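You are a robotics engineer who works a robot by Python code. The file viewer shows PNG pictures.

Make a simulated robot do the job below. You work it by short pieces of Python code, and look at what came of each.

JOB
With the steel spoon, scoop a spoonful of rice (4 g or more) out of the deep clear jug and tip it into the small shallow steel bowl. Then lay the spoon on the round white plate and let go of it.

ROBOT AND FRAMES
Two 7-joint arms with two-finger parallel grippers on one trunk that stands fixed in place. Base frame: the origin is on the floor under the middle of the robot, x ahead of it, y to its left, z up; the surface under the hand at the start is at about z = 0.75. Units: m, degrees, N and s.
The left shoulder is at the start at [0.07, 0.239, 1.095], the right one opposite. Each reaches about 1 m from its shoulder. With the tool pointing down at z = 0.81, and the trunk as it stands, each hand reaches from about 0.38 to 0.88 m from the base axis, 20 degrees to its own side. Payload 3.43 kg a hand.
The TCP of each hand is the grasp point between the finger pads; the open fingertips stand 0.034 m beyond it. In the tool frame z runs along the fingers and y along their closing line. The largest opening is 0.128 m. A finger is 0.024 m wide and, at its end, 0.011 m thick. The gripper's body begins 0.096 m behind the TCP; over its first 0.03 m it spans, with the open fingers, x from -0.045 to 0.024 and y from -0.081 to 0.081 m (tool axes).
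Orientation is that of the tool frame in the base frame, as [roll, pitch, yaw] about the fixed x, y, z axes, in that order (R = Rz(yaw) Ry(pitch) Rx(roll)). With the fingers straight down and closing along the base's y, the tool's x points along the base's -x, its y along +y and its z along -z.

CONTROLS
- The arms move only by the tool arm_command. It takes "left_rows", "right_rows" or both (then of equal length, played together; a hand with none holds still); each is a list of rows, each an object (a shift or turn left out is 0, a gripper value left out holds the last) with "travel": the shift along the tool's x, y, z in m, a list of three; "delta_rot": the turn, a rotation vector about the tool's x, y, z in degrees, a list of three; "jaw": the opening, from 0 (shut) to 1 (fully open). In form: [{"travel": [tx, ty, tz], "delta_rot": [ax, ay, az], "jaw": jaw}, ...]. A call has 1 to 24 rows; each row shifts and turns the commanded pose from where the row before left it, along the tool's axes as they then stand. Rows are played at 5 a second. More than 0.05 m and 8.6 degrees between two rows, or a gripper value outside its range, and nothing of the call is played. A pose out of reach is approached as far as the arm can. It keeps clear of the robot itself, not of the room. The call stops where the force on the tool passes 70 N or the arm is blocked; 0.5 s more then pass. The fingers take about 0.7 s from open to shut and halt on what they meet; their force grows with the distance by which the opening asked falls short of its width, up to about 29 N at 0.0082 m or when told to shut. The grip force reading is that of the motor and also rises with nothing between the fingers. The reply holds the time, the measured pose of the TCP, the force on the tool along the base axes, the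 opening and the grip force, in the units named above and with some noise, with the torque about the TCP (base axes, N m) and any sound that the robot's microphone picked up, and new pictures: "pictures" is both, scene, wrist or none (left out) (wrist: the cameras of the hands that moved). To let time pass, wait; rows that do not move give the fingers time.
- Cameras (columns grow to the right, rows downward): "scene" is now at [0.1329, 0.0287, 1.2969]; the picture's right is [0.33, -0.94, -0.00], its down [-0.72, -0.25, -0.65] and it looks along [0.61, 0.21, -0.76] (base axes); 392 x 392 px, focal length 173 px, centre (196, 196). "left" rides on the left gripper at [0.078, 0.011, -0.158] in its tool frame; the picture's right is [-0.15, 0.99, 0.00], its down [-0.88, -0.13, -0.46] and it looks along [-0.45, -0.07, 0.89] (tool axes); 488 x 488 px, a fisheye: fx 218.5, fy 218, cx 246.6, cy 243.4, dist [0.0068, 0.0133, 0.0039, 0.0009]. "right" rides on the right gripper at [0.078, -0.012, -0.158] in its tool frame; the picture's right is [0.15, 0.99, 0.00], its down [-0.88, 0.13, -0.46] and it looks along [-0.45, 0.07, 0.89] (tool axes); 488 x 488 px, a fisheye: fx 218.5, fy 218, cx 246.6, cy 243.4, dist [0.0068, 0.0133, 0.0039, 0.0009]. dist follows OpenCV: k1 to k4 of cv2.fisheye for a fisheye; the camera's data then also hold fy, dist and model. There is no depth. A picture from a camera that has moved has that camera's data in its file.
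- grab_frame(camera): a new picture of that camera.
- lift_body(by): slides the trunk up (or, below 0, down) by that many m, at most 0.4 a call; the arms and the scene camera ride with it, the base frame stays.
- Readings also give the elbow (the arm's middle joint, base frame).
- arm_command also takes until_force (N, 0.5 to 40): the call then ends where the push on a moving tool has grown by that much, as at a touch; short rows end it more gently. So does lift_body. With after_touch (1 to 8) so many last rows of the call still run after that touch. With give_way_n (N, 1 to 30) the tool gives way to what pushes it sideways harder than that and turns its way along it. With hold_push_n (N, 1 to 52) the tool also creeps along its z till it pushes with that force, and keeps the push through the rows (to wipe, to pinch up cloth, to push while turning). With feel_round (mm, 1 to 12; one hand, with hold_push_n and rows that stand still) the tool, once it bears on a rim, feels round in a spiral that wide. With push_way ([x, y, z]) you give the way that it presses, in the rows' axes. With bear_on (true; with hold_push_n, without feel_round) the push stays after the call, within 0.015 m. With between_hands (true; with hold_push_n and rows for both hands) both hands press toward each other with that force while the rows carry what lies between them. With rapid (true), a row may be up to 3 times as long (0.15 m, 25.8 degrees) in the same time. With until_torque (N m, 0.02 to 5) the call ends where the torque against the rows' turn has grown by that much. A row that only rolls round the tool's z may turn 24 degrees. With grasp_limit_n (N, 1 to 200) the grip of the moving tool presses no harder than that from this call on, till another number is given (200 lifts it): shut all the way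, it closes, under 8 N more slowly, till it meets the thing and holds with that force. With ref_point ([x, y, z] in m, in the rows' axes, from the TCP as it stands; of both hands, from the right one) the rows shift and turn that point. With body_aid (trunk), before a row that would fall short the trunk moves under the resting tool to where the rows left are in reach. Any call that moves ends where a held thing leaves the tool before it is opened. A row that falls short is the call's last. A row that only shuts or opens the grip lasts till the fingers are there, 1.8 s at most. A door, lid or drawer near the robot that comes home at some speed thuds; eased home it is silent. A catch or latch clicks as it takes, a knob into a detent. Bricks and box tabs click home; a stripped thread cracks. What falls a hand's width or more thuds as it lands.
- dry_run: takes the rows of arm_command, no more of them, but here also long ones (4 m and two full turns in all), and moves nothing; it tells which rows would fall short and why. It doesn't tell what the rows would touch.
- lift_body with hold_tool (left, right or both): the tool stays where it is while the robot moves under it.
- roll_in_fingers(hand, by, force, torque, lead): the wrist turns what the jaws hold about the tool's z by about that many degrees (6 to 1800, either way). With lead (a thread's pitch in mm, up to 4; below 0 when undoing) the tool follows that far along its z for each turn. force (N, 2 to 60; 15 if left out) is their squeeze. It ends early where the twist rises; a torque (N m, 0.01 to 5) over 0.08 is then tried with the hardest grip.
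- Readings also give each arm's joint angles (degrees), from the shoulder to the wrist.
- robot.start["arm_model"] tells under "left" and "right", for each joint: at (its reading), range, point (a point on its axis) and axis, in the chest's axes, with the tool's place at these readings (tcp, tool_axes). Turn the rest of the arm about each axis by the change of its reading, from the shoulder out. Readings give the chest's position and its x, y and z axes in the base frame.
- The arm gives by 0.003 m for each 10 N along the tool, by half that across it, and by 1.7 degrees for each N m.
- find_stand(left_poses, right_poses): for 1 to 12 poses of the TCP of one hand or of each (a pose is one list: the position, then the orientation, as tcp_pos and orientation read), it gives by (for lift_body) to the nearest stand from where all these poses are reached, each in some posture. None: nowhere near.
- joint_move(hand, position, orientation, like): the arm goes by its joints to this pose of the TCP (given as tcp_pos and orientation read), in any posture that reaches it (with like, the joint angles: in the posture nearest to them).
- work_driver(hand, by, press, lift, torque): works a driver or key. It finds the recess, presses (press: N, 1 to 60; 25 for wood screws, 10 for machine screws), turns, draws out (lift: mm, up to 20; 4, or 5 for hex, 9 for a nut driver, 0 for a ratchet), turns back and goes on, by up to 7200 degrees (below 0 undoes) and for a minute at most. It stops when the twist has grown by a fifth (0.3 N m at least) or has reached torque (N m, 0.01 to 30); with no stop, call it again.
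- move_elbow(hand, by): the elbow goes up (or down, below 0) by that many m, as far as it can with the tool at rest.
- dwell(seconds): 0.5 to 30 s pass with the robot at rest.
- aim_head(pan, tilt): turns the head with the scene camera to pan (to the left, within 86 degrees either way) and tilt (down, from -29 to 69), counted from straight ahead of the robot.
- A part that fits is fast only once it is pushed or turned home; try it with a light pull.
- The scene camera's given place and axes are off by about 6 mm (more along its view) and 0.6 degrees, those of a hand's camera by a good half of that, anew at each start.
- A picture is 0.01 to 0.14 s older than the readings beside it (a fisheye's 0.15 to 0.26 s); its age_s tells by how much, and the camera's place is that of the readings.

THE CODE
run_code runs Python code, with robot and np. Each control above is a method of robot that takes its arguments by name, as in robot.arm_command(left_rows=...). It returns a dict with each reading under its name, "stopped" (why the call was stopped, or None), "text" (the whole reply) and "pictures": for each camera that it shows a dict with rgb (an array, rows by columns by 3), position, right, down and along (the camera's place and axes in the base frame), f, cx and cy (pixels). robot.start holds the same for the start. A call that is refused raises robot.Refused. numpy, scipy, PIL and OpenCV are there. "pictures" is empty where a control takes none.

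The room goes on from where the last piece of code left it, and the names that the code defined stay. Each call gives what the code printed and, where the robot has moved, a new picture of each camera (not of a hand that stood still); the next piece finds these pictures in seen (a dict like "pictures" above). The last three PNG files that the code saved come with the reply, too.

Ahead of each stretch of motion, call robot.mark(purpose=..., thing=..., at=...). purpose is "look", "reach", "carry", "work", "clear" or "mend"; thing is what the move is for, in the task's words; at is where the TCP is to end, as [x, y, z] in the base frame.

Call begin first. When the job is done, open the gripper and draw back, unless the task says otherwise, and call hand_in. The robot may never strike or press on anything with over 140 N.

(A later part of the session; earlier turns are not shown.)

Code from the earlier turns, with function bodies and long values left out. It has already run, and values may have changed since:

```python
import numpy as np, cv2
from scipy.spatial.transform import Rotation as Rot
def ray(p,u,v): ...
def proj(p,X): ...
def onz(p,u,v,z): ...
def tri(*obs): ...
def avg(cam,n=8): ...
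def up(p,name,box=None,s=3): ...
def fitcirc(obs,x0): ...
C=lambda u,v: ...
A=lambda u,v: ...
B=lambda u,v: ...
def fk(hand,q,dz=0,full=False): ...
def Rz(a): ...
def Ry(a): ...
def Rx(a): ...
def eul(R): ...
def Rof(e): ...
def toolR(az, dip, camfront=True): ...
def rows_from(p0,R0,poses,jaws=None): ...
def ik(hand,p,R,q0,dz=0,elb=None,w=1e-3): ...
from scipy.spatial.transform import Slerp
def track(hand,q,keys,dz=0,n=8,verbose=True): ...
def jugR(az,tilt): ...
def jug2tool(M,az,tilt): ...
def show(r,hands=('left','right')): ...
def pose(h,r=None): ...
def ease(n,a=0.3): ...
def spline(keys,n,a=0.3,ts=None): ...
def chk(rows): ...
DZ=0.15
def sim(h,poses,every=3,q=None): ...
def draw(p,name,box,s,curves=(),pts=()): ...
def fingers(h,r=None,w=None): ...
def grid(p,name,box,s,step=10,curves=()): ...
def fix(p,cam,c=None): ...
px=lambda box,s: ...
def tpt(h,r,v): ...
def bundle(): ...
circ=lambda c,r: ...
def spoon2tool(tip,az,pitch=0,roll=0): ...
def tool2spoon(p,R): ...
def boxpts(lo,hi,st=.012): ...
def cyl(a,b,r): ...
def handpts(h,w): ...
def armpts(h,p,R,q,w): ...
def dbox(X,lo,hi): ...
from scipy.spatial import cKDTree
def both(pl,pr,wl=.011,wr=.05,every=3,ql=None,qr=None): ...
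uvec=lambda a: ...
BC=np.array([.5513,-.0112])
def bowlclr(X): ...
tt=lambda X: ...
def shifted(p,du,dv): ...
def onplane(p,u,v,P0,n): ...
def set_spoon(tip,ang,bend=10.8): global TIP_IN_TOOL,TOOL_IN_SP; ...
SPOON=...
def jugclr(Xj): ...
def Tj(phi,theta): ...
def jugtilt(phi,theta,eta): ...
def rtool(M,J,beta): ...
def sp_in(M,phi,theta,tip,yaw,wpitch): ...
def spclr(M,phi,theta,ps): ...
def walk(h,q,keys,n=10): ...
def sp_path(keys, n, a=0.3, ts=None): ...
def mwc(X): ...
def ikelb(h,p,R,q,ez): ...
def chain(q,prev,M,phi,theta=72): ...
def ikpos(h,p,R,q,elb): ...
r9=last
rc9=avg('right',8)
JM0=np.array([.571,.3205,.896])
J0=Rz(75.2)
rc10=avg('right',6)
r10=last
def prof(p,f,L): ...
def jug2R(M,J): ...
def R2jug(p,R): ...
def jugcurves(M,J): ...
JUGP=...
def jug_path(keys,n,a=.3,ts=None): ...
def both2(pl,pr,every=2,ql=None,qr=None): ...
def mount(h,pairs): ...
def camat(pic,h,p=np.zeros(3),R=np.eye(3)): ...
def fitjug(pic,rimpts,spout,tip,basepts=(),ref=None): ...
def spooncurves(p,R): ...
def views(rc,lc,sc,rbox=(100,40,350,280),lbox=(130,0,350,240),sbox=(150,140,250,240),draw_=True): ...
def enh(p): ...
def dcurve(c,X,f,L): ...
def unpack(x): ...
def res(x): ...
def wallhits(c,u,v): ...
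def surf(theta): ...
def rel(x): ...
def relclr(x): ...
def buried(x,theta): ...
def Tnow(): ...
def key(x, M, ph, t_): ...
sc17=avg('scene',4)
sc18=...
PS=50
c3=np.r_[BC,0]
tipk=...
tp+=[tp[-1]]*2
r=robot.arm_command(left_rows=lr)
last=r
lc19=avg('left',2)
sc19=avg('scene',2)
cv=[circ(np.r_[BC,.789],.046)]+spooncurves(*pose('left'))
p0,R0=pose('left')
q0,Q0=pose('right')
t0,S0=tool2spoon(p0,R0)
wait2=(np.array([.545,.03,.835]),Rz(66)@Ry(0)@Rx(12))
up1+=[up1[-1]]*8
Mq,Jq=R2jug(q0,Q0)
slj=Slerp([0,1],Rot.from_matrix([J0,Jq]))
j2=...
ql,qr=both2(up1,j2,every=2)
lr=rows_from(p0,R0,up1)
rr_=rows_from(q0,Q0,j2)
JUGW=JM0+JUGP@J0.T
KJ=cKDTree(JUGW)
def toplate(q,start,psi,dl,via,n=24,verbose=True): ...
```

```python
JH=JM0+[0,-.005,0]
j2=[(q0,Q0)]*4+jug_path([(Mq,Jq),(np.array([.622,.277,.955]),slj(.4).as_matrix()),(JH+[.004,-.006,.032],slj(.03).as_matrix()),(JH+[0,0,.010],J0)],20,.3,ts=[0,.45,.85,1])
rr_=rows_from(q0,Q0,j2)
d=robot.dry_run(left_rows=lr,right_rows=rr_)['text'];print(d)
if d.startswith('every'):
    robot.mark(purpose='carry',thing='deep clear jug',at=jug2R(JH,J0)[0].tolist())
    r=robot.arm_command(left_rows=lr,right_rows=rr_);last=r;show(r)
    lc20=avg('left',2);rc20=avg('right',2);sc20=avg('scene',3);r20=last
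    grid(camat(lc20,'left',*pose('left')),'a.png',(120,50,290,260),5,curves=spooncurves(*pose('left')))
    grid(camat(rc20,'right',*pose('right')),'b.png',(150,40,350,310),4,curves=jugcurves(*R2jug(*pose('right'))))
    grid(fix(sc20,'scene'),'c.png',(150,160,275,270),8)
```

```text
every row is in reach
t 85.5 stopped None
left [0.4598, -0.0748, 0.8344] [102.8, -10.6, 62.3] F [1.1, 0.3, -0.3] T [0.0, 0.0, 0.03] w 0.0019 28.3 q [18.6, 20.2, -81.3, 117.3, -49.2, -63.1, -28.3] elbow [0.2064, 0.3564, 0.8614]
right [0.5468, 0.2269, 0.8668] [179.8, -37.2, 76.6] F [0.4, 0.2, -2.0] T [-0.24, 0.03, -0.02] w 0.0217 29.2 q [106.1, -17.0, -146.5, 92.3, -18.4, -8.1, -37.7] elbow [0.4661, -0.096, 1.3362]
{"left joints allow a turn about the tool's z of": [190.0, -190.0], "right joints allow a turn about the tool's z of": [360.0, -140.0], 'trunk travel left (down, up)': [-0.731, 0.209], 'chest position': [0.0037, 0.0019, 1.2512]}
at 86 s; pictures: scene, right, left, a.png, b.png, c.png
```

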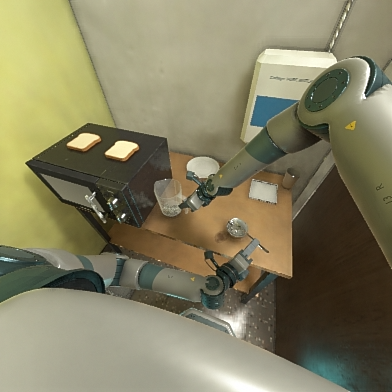

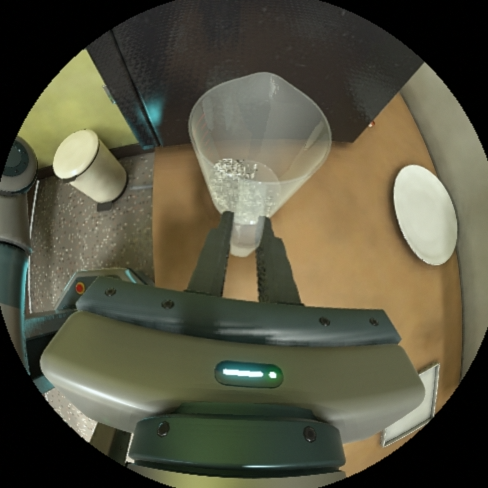

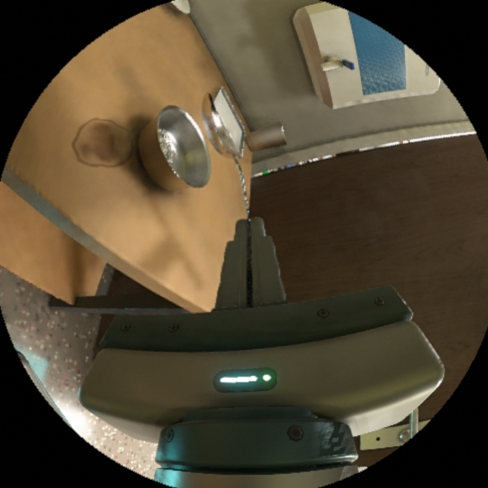

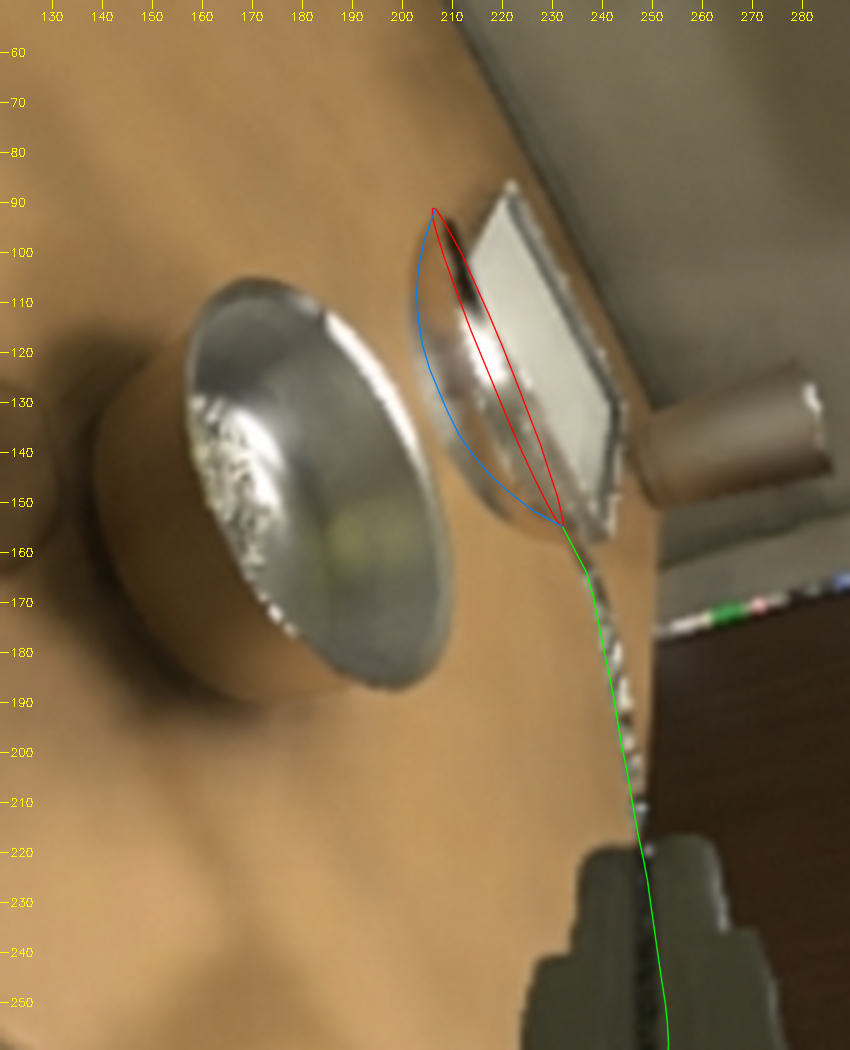

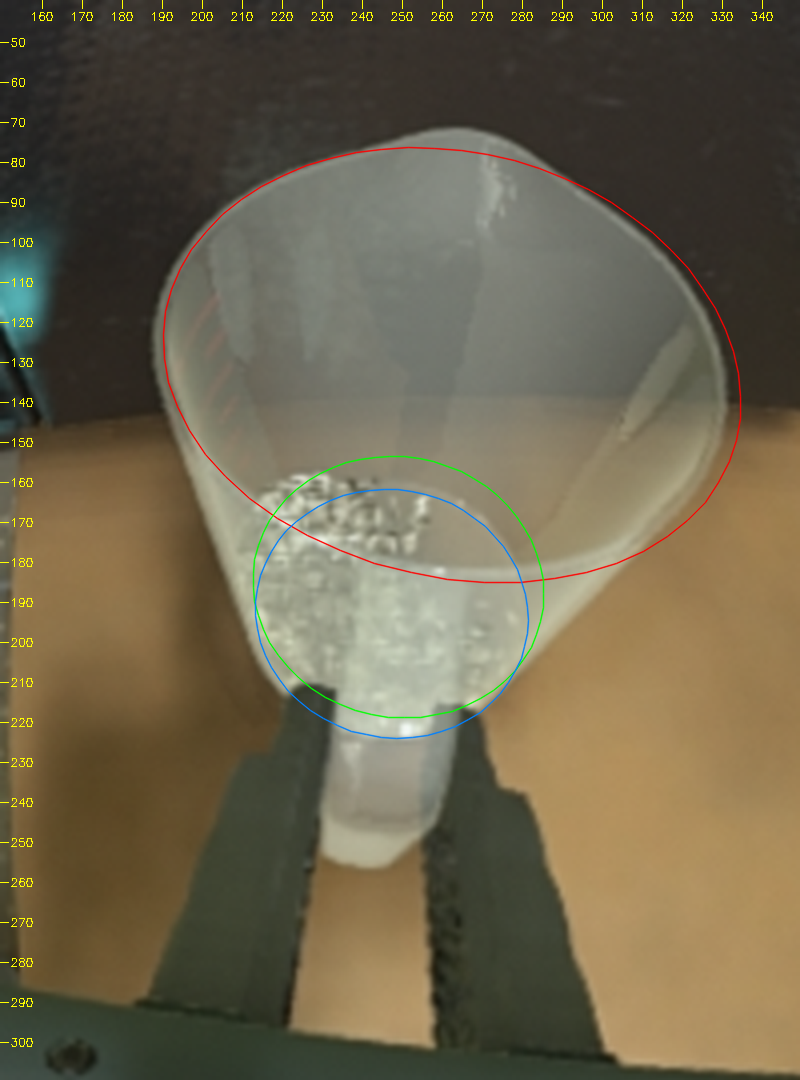

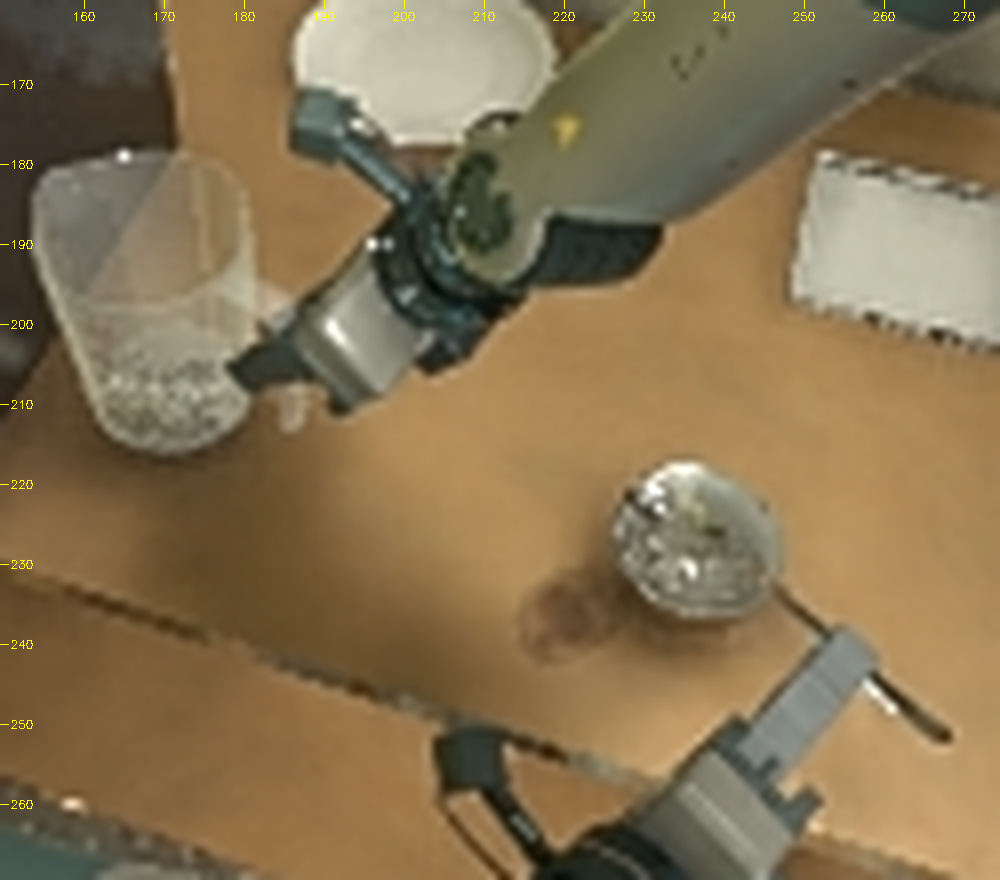

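```python
q0,Q0=pose('right')
ps=[(q0+[0,0,-z],Q0) for z in(.003,.006,.008,.010,.012,.014,.016)]
r=robot.arm_command(right_rows=rows_from(q0,Q0,ps),until_force=2.2);last=r;show(r,['right'])
q0,Q0=pose('right')
park=(np.array([.70,-.075,1.10]),toolR(85,82))
ret=[(q0,Q0)]*2+spline([(q0,Q0),(q0-Q0[:,2]*.06,Q0),(np.array([.60,.08,1.02]),toolR(80,67)),park],20,.3,ts=[0,1.7,4.5,7.5])
q=np.array(last['right_joint angles']);pLw=pose('left');XLw=armpts('left',*pLw,np.array(last['left_joint angles']),.002);KL=cKDTree(XLw)
for i,(p,R) in enumerate(ret):
    q,e,_,P_=ik('right',p,R,q,DZ);X=armpts('right',p,R,q,.05)
    if i%2:print(i,q.round(0),round(e,4),P_[3].round(2),'door %.3f tap %.3f left %.3f'%(X[:,1].min()+.44,dbox(X,[.79,-.07,.97],[.95,-.03,1.07]),KL.query(X)[0].min()))
rr_=rows_from(q0,Q0,ret,[.40]+[None]*21);print(chk(rr_),robot.dry_run(right_rows=rr_)['text'])
```

```text
t 87.8 stopped stopped in row 7 (right hand): the force on the tool changed by as much as was asked; the commanded pose now lies on the row's line, as far along as the tool got
right [0.547, 0.2249, 0.8574] [179.9, -37.5, 76.5] F [0.3, -0.4, -1.7] T [-0.17, 0.08, 0.0] w 0.0218 28.8 q [104.7, -16.8, -146.8, 91.7, -18.8, -8.7, -38.2] elbow [0.4699, -0.1022, 1.3302]
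{"right joints allow a turn about the tool's z of": [360.0, -140.0], 'trunk travel left (down, up)': [-0.732, 0.208], 'chest position': [0.0036, 0.002, 1.2512], 'stopped in row 7 (right hand)': "the force on the tool changed by as much as was asked; the commanded pose now lies on the row's line, as far along as the tool got"}
1 [ 105.  -17. -146.   91.  -19.   -8.  -38.] 0.0 [ 0.47 -0.1   1.32] door 0.173 tap 0.219 left 0.079
3 [ 105.  -16. -146.   92.  -19.   -8.  -38.] 0.0 [ 0.47 -0.1   1.33] door 0.172 tap 0.220 left 0.078
5 [ 107.  -15. -146.   95.  -19.   -9.  -38.] 0.0 [ 0.47 -0.11  1.34] door 0.169 tap 0.220 left 0.077
7 [ 111.  -12. -145.  100.  -19.   -9.  -38.] 0.0 [ 0.47 -0.13  1.37] door 0.162 tap 0.213 left 0.078
9 [ 117.   -8. -144.  102.  -19.   -2.  -38.] 0.0 [ 0.46 -0.16  1.41] door 0.153 tap 0.191 left 0.105
11 [ 123.   -4. -144.  100.  -20.   13.  -40.] 0.0 [ 0.44 -0.19  1.45] door 0.143 tap 0.151 left 0.162
13 [ 126.   -1. -145.   95.  -20.   27.  -43.] 0.0 [ 0.43 -0.21  1.47] door 0.135 tap 0.115 left 0.203
15 [ 127.    2. -146.   89.  -22.   39.  -47.] 0.0 [ 0.43 -0.24  1.48] door 0.128 tap 0.103 left 0.231
17 [ 127.    4. -147.   81.  -24.   49.  -51.] 0.0 [ 0.43 -0.26  1.48] door 0.117 tap 0.073 left 0.257
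19 [ 126.    6. -147.   76.  -26.   55.  -54.] 0.0 [ 0.43 -0.27  1.47] door 0.106 tap 0.057 left 0.275
21 [ 126.    6. -147.   75.  -27.   56.  -54.] 0.0 [ 0.43 -0.27  1.47] door 0.105 tap 0.053 left 0.279
(np.float64(0.0364), np.float64(3.5)) every row is in reach
at 88 s; pictures: scene, right
```

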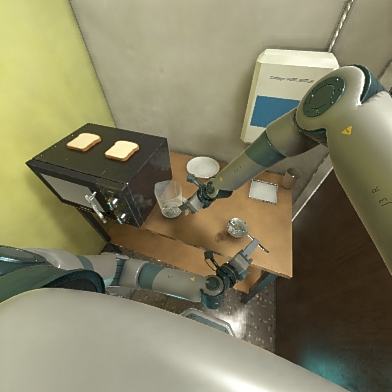

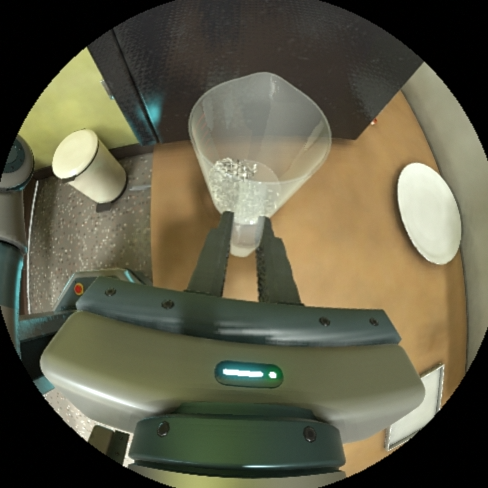

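```python
park=(np.array([.685,-.085,1.10]),toolR(85,82))
ret=[(q0+[0,0,-.0007],Q0),(q0+[0,0,-.001],Q0),(q0+[0,0,-.001],Q0)]+spline([(q0,Q0),(q0-Q0[:,2]*.06,Q0),(np.array([.595,.08,1.02]),toolR(80,67)),park],18,.3,ts=[0,1.7,4.5,7.5])
rr_=rows_from(q0,Q0,ret,[None,.40]+[None]*19);print(chk(rr_))
robot.mark(purpose='clear',thing='deep clear jug',at=park[0].tolist())
r=robot.arm_command(right_rows=rr_);last=r;show(r)
rc21=avg('right',4);sc21=avg('scene',4);r21=last
R21=camat(rc21,'right',*pose('right'))
grid(R21,'a.png',(100,0,400,260),4,curves=[circ(JM0,.0595),circ([.917,.268,.768],.1),circ(np.r_[BC,.789],.046)])
grid(camat(rc10,'right',*pose('right',r10)),'b.png',(380,140,488,280),7,curves=[circ([.917,.268,.768],.1)])
grid(camat(rc9,'right',*pose('right',r9)),'c.png',(320,115,420,230),8,curves=[circ([.917,.268,.768],.1)])
```

```text
(np.float64(0.0402), np.float64(3.88))
t 93.8 stopped None
left [0.4595, -0.0767, 0.8338] [102.8, -10.6, 62.3] F [0.5, -0.5, -0.9] T [-0.02, 0.06, -0.01] w 0.0019 29.1 q [18.6, 20.2, -81.3, 117.2, -49.2, -63.1, -28.3] elbow [0.2064, 0.3564, 0.8614]
right [0.6867, -0.0825, 1.0992] [180.0, -8.0, 85.0] F [0.8, -0.1, -0.6] T [-0.02, -0.01, 0.04] w 0.0509 0.1 q [118.4, 17.1, -127.1, 80.9, -51.5, 63.4, -38.3] elbow [0.4435, -0.3401, 1.4323]
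{"right joints allow a turn about the tool's z of": [220.0, -140.0], 'trunk travel left (down, up)': [-0.732, 0.208], 'chest position': [0.0036, 0.001, 1.2509]}
at 94 s; pictures: scene, right, a.png, b.png, c.png
```

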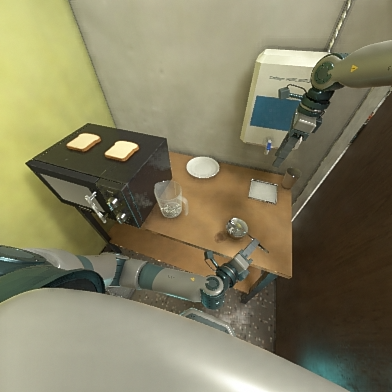

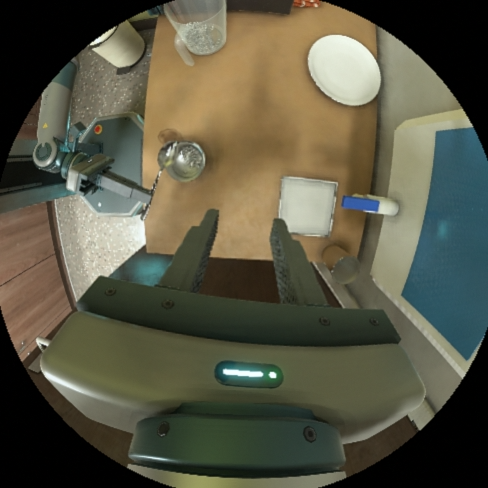

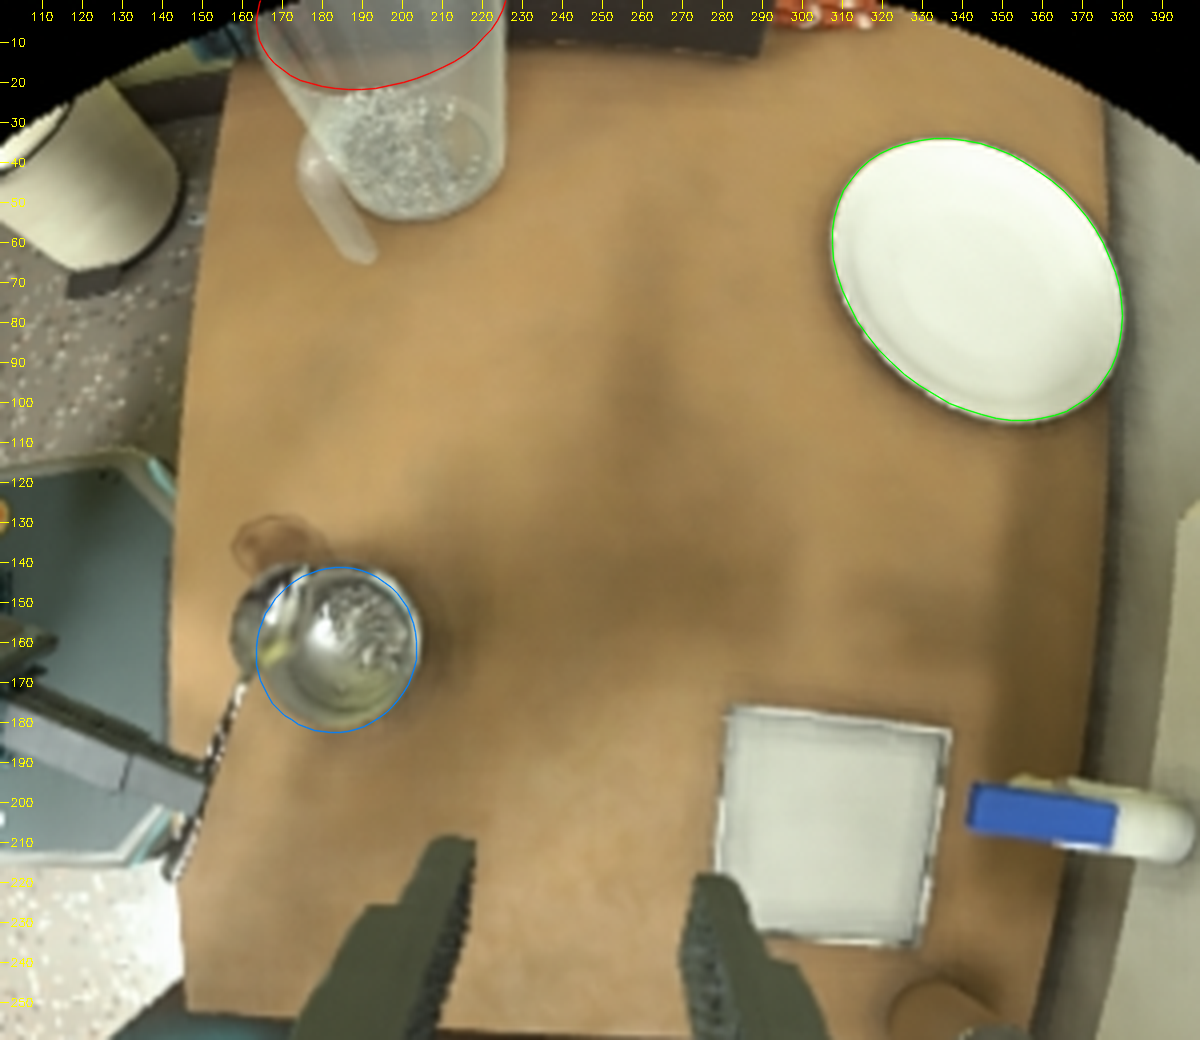

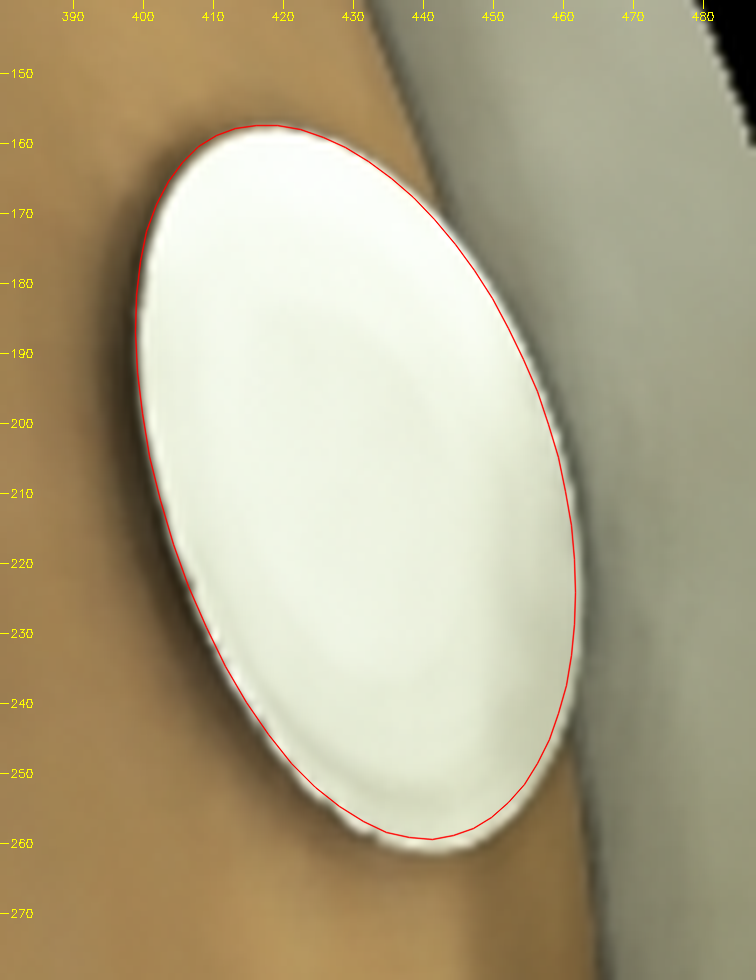

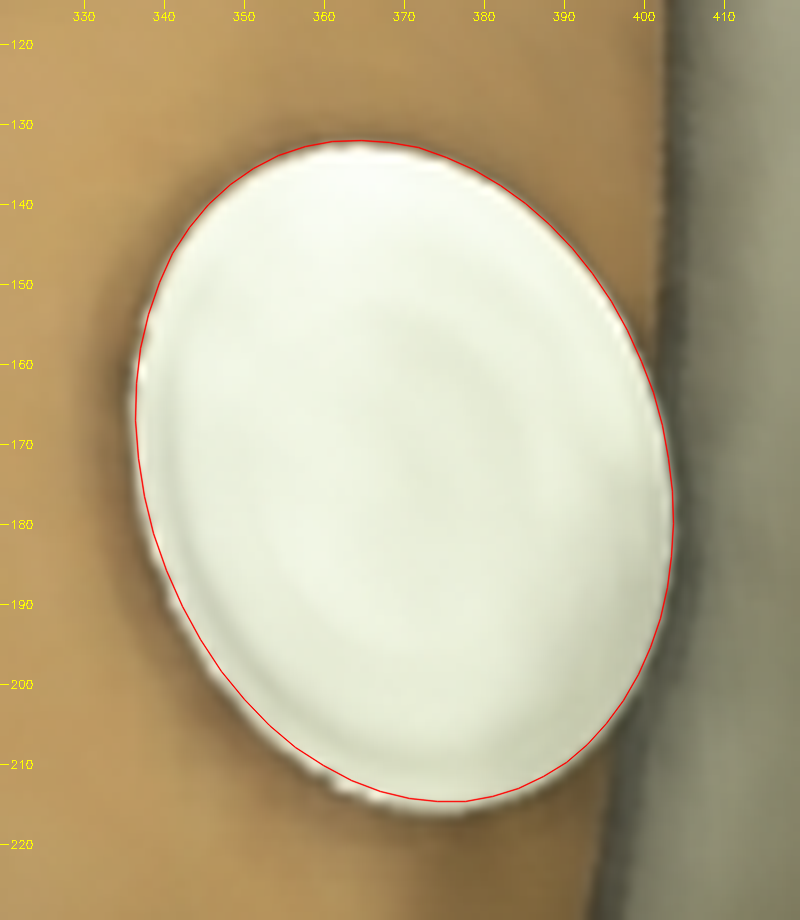

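```python
rc21=avg('right',16);lc21=avg('left',12);sc21=avg('scene',12)
up(rc21,'a.png',(155,130,215,190),16);up(lc21,'b.png',(135,95,220,200),10)
a=np.hstack([sc17['rgb'][160:200,185:225],sc18['rgb'][207:247,217:257],sc21['rgb'][207:247,217:257]]);up(a,'c.png',None,11)
```

```text
at 94 s; pictures: a.png, b.png, c.png
```

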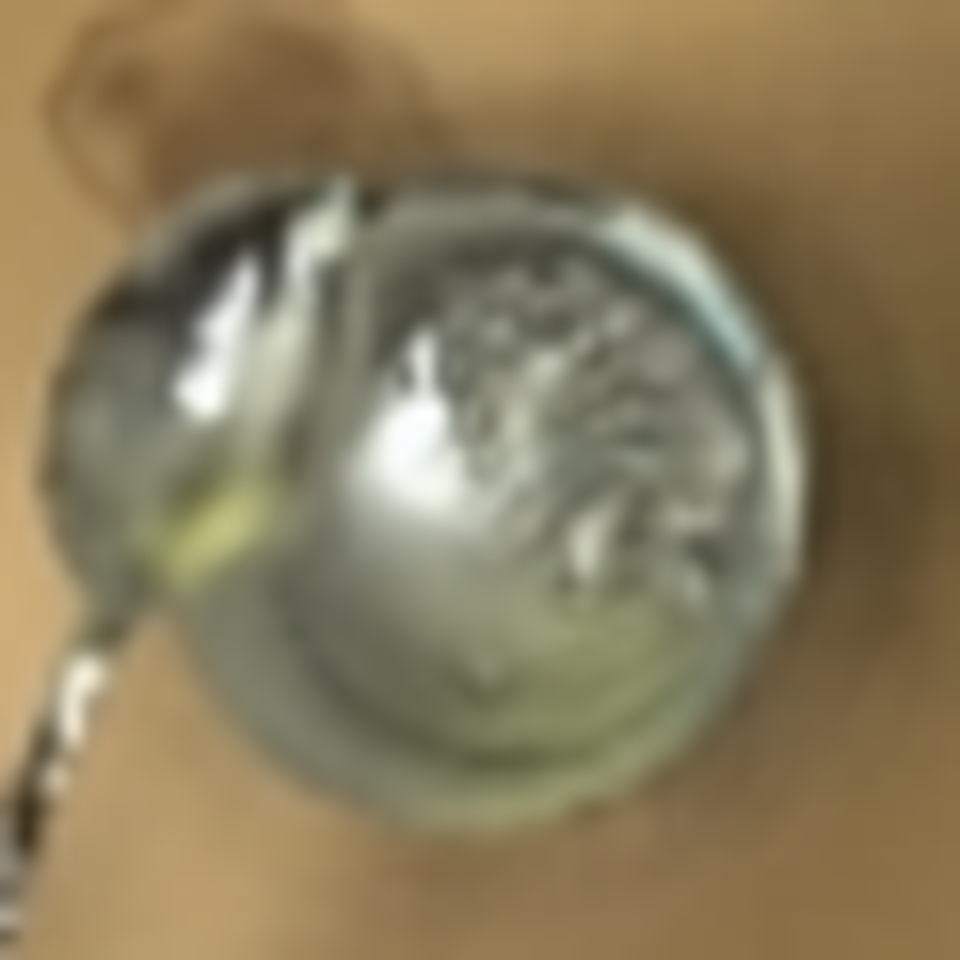

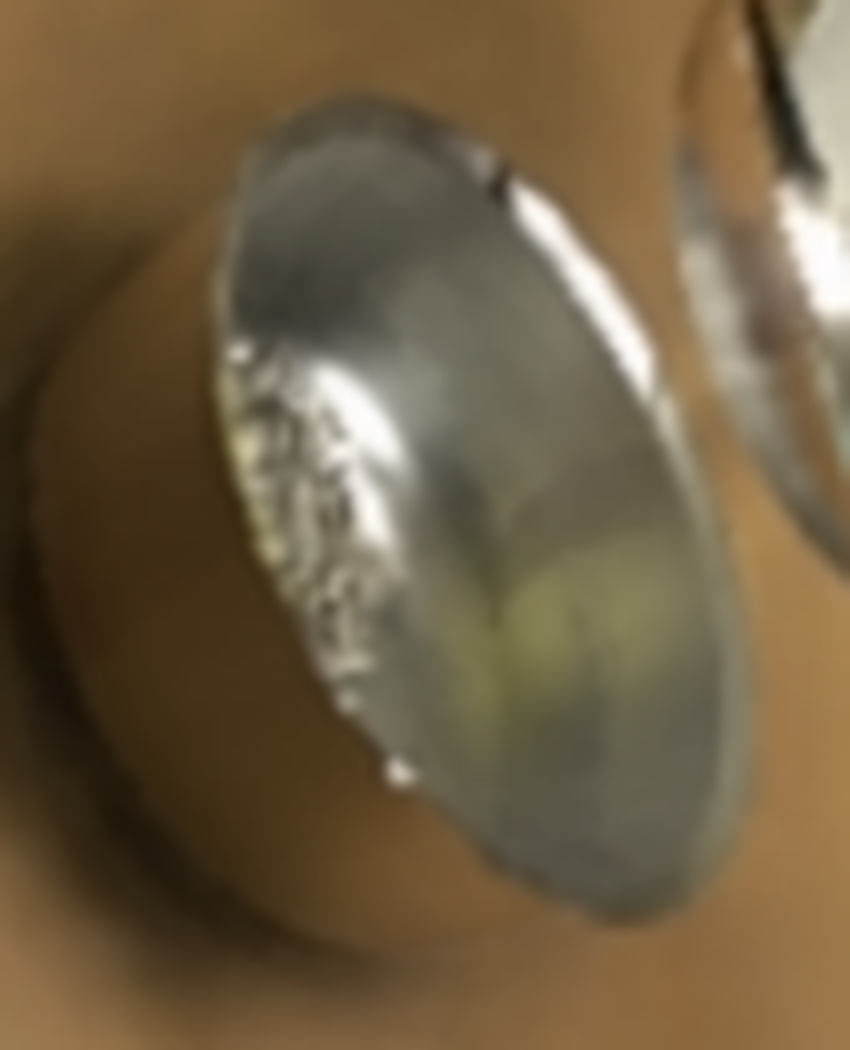

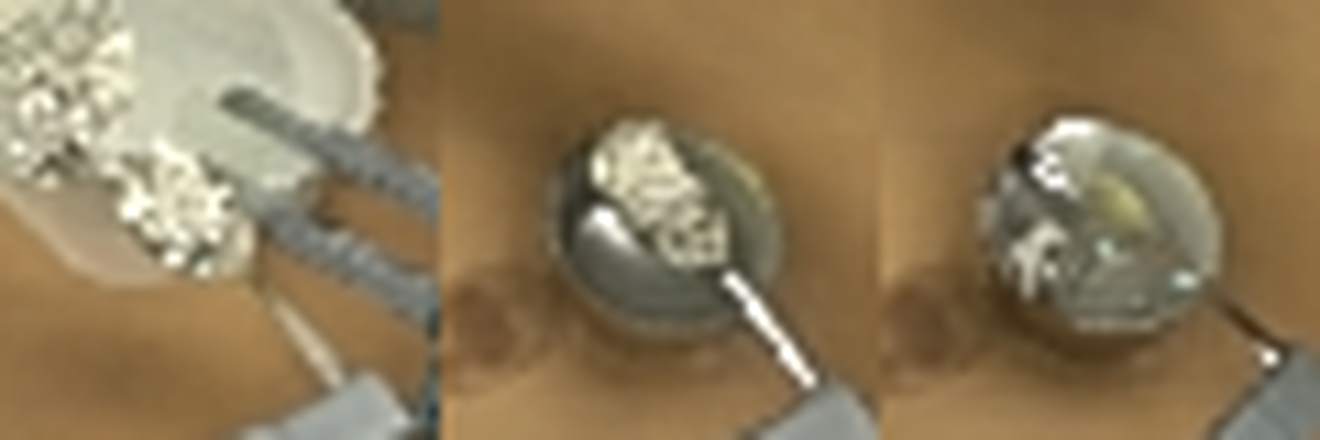

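```python
set_spoon([.131,-.0165,.032],0,bend=11.3)
p0,R0=pose('left');t0,S0=tool2spoon(p0,R0);qL0=np.array(last['left_joint angles'])
PC=np.array([.917,.266,0])
XRw=armpts('right',*pose('right'),np.array(last['right_joint angles']),.05);KR=cKDTree(XRw)
JUGW=JH+JUGP@J0.T;KJ=cKDTree(JUGW)
def evalp(q,ps,tag=''):
    out=[]
    for p,R in ps:
        q,e,_,P_=ik('left',p,R,q,DZ);X=armpts('left',p,R,q,.002);t,Q=tool2spoon(p,R);XA=np.vstack([X,t+SPOON@Q.T])
        out.append([e,mwc(X),KJ.query(XA)[0].min(),KR.query(XA)[0].min(),min(dbox(XA,[.79,-.07,.97],[.95,-.03,1.07]),dbox(XA,[.88,-.18,1],[1.03,.08,1.4])),abs(q[5]),*P_[3]])
    out=np.array(out);print(tag,'err %.3f mw %.3f jug %.3f right %.3f disp %.3f j6min %.0f'%(out[:,0].max(),*out[:,1:6].min(0)),q.round(0),out[-1,6:].round(2),'worst elbow',out[out[:,1].argmin(),6:].round(2));return q
def endpose(psi,dl,off=(0,0),z=.785): return (PC+[off[0],off[1],z]+uvec(psi)*.078,Rz(psi)@Rx(dl))
for vt,vpsi,vdl in[([.61,.06,.88],95,45),([.60,.07,.89],105,40)]:
    v1=(np.array(vt),Rz(vpsi)@Rx(vdl))
    q1=evalp(qL0,sp_path([(t0,S0),v1],10),'s1')
    for psi,dl,off,via in[(112,52,(-.01,-.005),[.75,.15,.89]),(118,48,(-.012,-.005),[.74,.13,.88]),(112,56,(-.015,-.01),[.76,.14,.86])]:
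        e=endpose(psi,dl,off,.80)
        evalp(q1,sp_path([v1,(np.array(via),Rz(psi+2)@Rx(dl-2)),e],16),'  %d %d'%(psi,dl))
```

```text
s1 err 0.000 mw 0.139 jug 0.170 right 0.076 disp 0.187 j6min 64 [  33.   -4.  -57.  106.  -14. -105.  -45.] [0.32 0.19 0.9 ] worst elbow [0.23 0.32 0.86]
  112 52 err 0.000 mw 0.094 jug 0.083 right 0.002 disp 0.000 j6min 62 [ 57.   2. -34.  39.   2. -62. -54.] [0.44 0.24 1.03] worst elbow [0.44 0.24 1.03]
  118 48 err 0.000 mw 0.109 jug 0.087 right 0.002 disp 0.000 j6min 61 [ 57.   1. -36.  36.  -4. -61. -44.] [0.44 0.22 1.04] worst elbow [0.44 0.22 1.04]
  112 56 err 0.000 mw 0.101 jug 0.096 right 0.002 disp 0.000 j6min 64 [ 59.   2. -33.  36.   5. -64. -57.] [0.45 0.23 1.05] worst elbow [0.45 0.23 1.05]
s1 err 0.000 mw 0.144 jug 0.162 right 0.070 disp 0.171 j6min 64 [  31.   -7.  -55.  102.  -26. -106.  -42.] [0.3  0.16 0.89] worst elbow [0.22 0.34 0.85]
  112 52 err 0.000 mw 0.100 jug 0.082 right 0.001 disp 0.000 j6min 62 [ 56.   1. -30.  39.  -1. -62. -56.] [0.44 0.23 1.03] worst elbow [0.44 0.23 1.03]
  118 48 err 0.000 mw 0.114 jug 0.087 right 0.002 disp 0.000 j6min 61 [ 57.  -0. -32.  36.  -8. -61. -46.] [0.44 0.22 1.03] worst elbow [0.44 0.22 1.03]
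  112 56 err 0.000 mw 0.107 jug 0.095 right 0.002 disp 0.000 j6min 65 [ 58.   0. -28.  36.   2. -65. -58.] [0.45 0.23 1.04] worst elbow [0.45 0.23 1.04]
at 94 s; pictures: none, as the robot has not moved
```

```python
for vt,vpsi,vdl in[([.60,.075,.875],88,45)]:
    v1=(np.array(vt),Rz(vpsi)@Rx(vdl))
    q1=evalp(qL0,sp_path([(t0,S0),v1],10),'s1')
    for psi,dl,off,via,vp in[(105,52,(-.01,-.005),[.735,.235,.87],95),(100,52,(-.01,-.005),[.73,.225,.87],92),(105,48,(-.01,-.005),[.73,.22,.86],95),(100,48,(-.01,-.005),[.74,.25,.88],95)]:
        e=endpose(psi,dl,off,.80)
        evalp(q1,sp_path([v1,(np.array(via),Rz(vp)@Rx(dl-3)),e],16),'  %d %d'%(psi,dl))
```

```text
s1 err 0.000 mw 0.129 jug 0.156 right 0.103 disp 0.211 j6min 64 [  32.    3.  -59.  114.   -9. -104.  -46.] [0.31 0.23 0.89] worst elbow [0.26 0.3  0.86]
  105 52 err 0.000 mw 0.034 jug 0.055 right 0.064 disp 0.053 j6min 62 [ 55.   7. -39.  47.  10. -62. -59.] [0.43 0.27 1.02] worst elbow [0.39 0.32 0.97]
  100 52 err 0.000 mw 0.028 jug 0.051 right 0.065 disp 0.059 j6min 62 [ 54.  10. -40.  51.  14. -62. -64.] [0.43 0.29 1.01] worst elbow [0.4  0.32 0.98]
  105 48 err 0.000 mw 0.037 jug 0.045 right 0.064 disp 0.055 j6min 60 [ 53.   8. -41.  50.   7. -60. -55.] [0.42 0.28 1.01] worst elbow [0.39 0.31 0.97]
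  100 48 err 0.000 mw 0.025 jug 0.044 right 0.070 disp 0.065 j6min 59 [ 51.  11. -41.  54.  11. -59. -60.] [0.42 0.3  1.  ] worst elbow [0.39 0.33 0.97]
at 94 s; pictures: none, as the robot has not moved
```

```python
v1=(np.array([.605,.075,.875]),Rz(90)@Rx(45))
s1=sp_path([(t0,S0),v1],11,.4);rows=rows_from(p0,R0,s1);print(chk(rows))
e=endpose(105,50,(-.01,-.005),.775);robot.mark(purpose='carry',thing='steel spoon to the round white plate',at=sp_path([v1,e],2)[-1][0].tolist())
d=robot.dry_run(left_rows=rows)['text'];print(d)
r=robot.arm_command(left_rows=rows);last=r;show(r,['left'])
lc22=avg('left',10);rc22=avg('right',10);sc22=avg('scene',10);r22=last
L22=camat(lc22,'left',*pose('left'));u,v=proj(L22,np.r_[BC,.77])[0].astype(int);print(u,v)
grid(L22,'a.png',(u-50,v-50,u+50,v+50),10);up(sc22,'b.png',(217,207,257,247),20);up(rc22,'c.png',(155,130,215,190),14)
```

```text
(np.float64(0.02), np.float64(6.18))
every row is in reach
t 97.1 stopped None
left [0.5761, -0.0551, 0.8917] [135.5, -7.9, 82.2] F [-0.6, 0.6, -0.8] T [-0.01, -0.02, 0.0] w 0.0019 29.1 q [31.7, 1.7, -58.8, 112.5, -11.2, -103.7, -45.6] elbow [0.3122, 0.2234, 0.894]
{"left joints allow a turn about the tool's z of": [220.0, -50.0], 'trunk travel left (down, up)': [-0.732, 0.208], 'chest position': [0.0051, -0.0014, 1.2507]}
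153 212
at 97 s; pictures: scene, left, a.png, b.png, c.png
```

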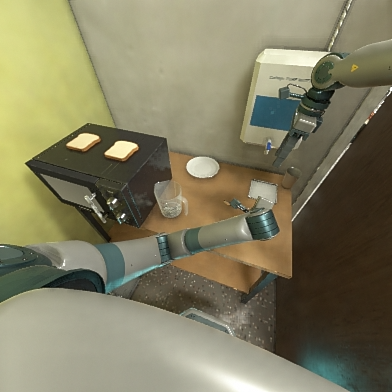

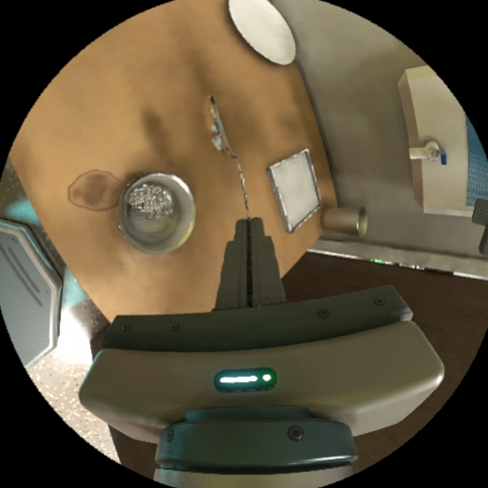

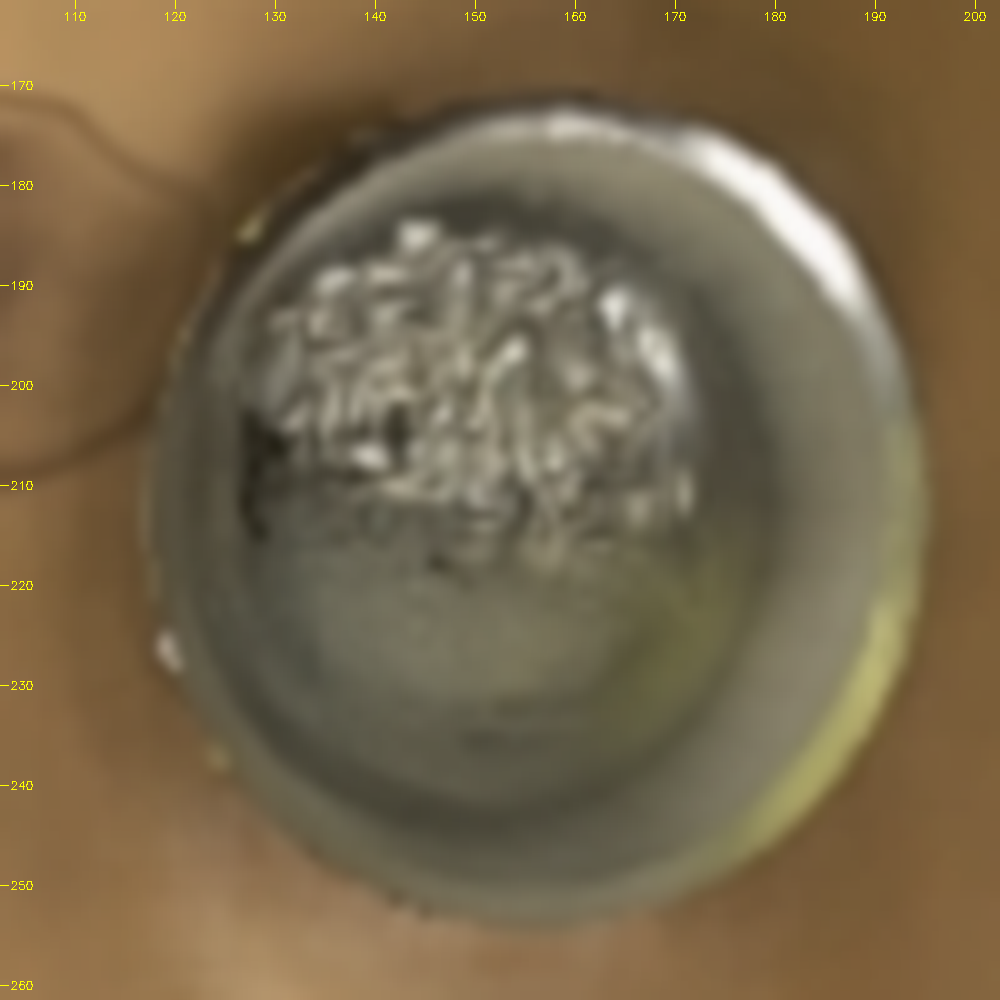

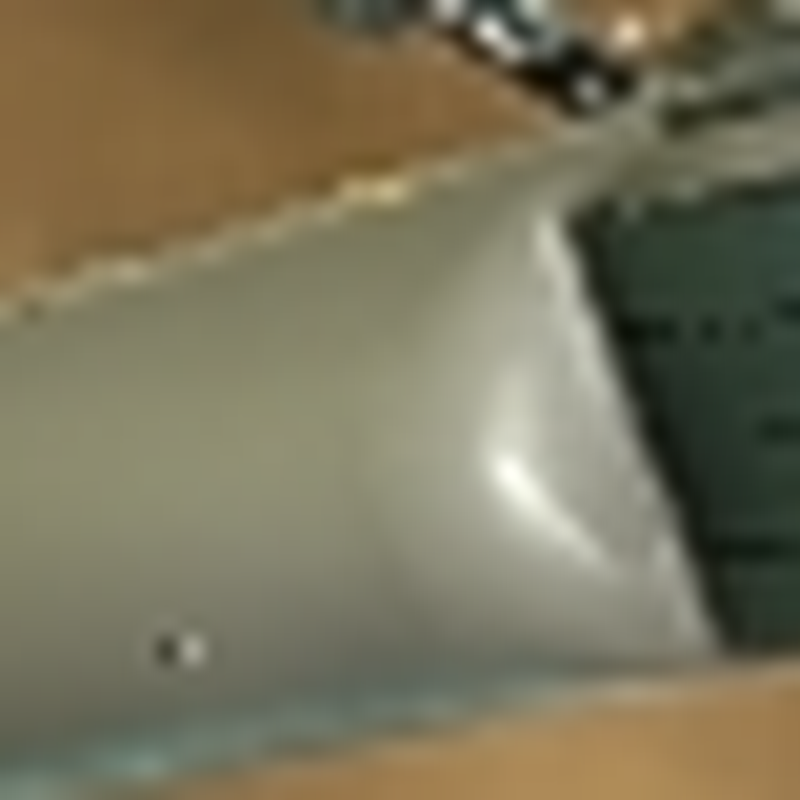

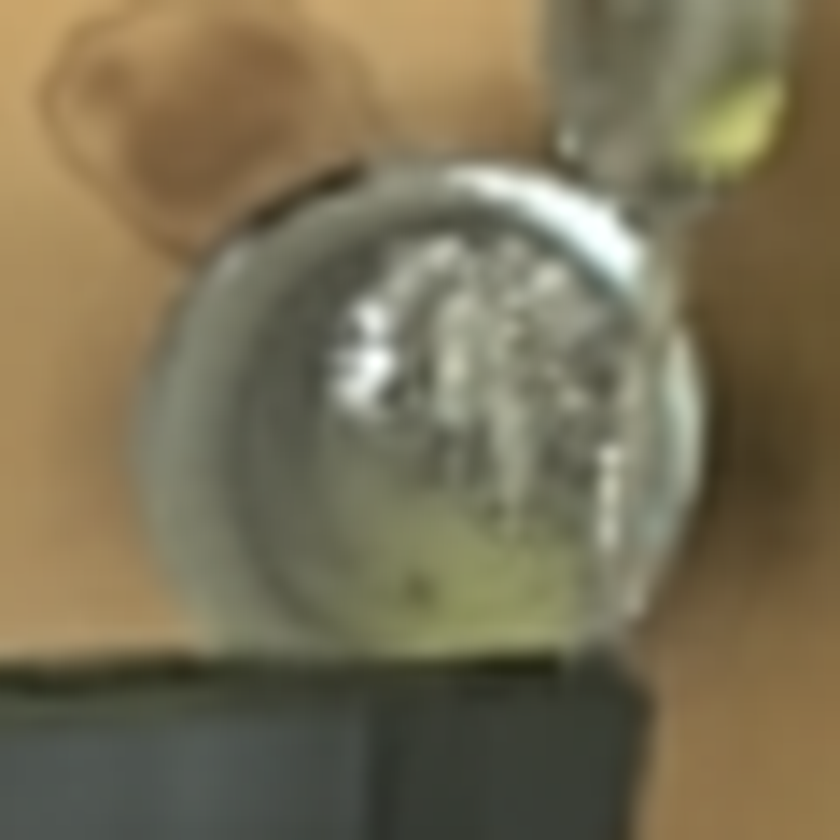

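```python
set_spoon([.130,-.0155,.037],2.5,bend=11)
p0,R0=pose('left');t0,S0=tool2spoon(p0,R0)
def platez(X): return np.interp(np.hypot(X[:,0]-PC[0],X[:,1]-PC[1]),[0,.058,.08,.095,.101,.1015],[.755,.755,.7615,.768,.768,.75])
def gaps(ps,w=.002):
    t,Q=tool2spoon(*ps);X=t+SPOON@Q.T;g=X[:,2]-platez(X);H=ps[0]+handpts('left',w)@ps[1].T
    return round(g[:140].min(),4),round(g[140:].min(),4),round((H[:,2]-platez(H)).min(),4)
for pit in(0,2,4,6):
    e=(PC+[-.008,-.002,.775]+uvec(105)*.083,Rz(105)@Ry(pit)@Rx(50));print(pit,gaps(sp_path([e,(e[0]+1e-6,e[1])],2)[-1]),gaps(sp_path([e,(e[0]+1e-6,e[1])],2)[-1],.014))
EP=(PC+[-.008,-.002,.775]+uvec(105)*.083,Rz(105)@Ry(4)@Rx(50))
s2=sp_path([(t0,S0),(np.array([.73,.22,.868]),Rz(96)@Rx(47)),(EP[0]+[-.03,-.012,.05],Rz(104)@Ry(3)@Rx(50)),(EP[0]+[0,0,.016],EP[1])],20,.3,ts=[0,3.9,7.6,9])
evalp(np.array(last['left_joint angles']),s2);rows=rows_from(p0,R0,s2);print(chk(rows),[gaps(p) for p in s2[-4:]])
d=robot.dry_run(left_rows=rows)['text'];print(d)
```

```text
0 (np.float64(0.0038), np.float64(-0.0111), np.float64(0.0012)) (np.float64(0.0038), np.float64(-0.0111), np.float64(-0.0029))
2 (np.float64(0.0044), np.float64(-0.0049), np.float64(0.0059)) (np.float64(0.0044), np.float64(-0.0049), np.float64(0.0018))
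4 (np.float64(0.005), np.float64(0.0013), np.float64(0.0108)) (np.float64(0.005), np.float64(0.0013), np.float64(0.0066))
6 (np.float64(0.0055), np.float64(0.0076), np.float64(0.0156)) (np.float64(0.0055), np.float64(0.0076), np.float64(0.0114))
 err 0.000 mw 0.035 jug 0.054 right 0.052 disp 0.060 j6min 61 [ 53.   8. -38.  49.   8. -61. -56.] [0.43 0.28 1.01] worst elbow [0.4  0.31 0.98]
(np.float64(0.0365), np.float64(1.79)) [(np.float64(0.031), np.float64(0.0267), np.float64(0.0354)), (np.float64(0.0244), np.float64(0.0205), np.float64(0.0298)), (np.float64(0.0215), np.float64(0.0178), np.float64(0.0273)), (np.float64(0.021), np.float64(0.0173), np.float64(0.0268))]
every row is in reach
at 97 s; pictures: scene
```

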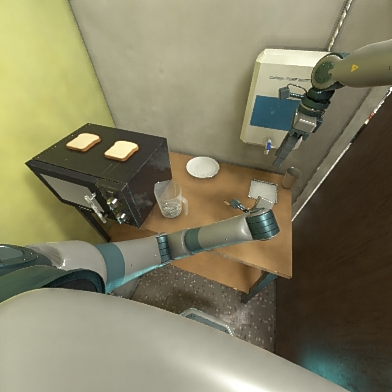

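```python
EP=(EP[0],Rz(105)@Ry(5)@Rx(50))
s2=sp_path([(t0,S0),(np.array([.73,.22,.868]),Rz(96)@Rx(47)),(EP[0]+[-.03,-.012,.05],Rz(104)@Ry(3)@Rx(50)),(EP[0]+[0,0,.013],EP[1])],20,.3,ts=[0,3.9,7.6,9])
r=robot.arm_command(left_rows=rows_from(p0,R0,s2));last=r;show(r,['left'])
lc23=avg('left',4);rc23=avg('right',4);sc23=avg('scene',4);r23=last
cv=[circ(PC+[0,0,.768],.101),circ(PC+[0,0,.755],.058)]+spooncurves(*pose('left'))
grid(camat(lc23,'left',*pose('left')),'a.png',(110,50,350,310),4,curves=cv)
grid(camat(rc23,'right',*pose('right')),'b.png',(260,10,400,150),7,curves=cv)
print(gaps(pose('left')))
```

```text
t 102.1 stopped None
left [0.8953, 0.2096, 0.8163] [139.8, -4.2, 98.2] F [0.1, 0.1, -0.5] T [-0.05, 0.0, 0.0] w 0.0019 28.7 q [51.9, 8.9, -38.0, 51.2, 8.6, -60.7, -55.1] elbow [0.4228, 0.2888, 1.0118]
{"left joints allow a turn about the tool's z of": [150.0, -250.0], 'trunk travel left (down, up)': [-0.732, 0.208], 'chest position': [0.0077, -0.0004, 1.2522]}
(np.float64(0.0184), np.float64(0.0165), np.float64(0.0249))
at 102 s; pictures: scene, left, a.png, b.png
```

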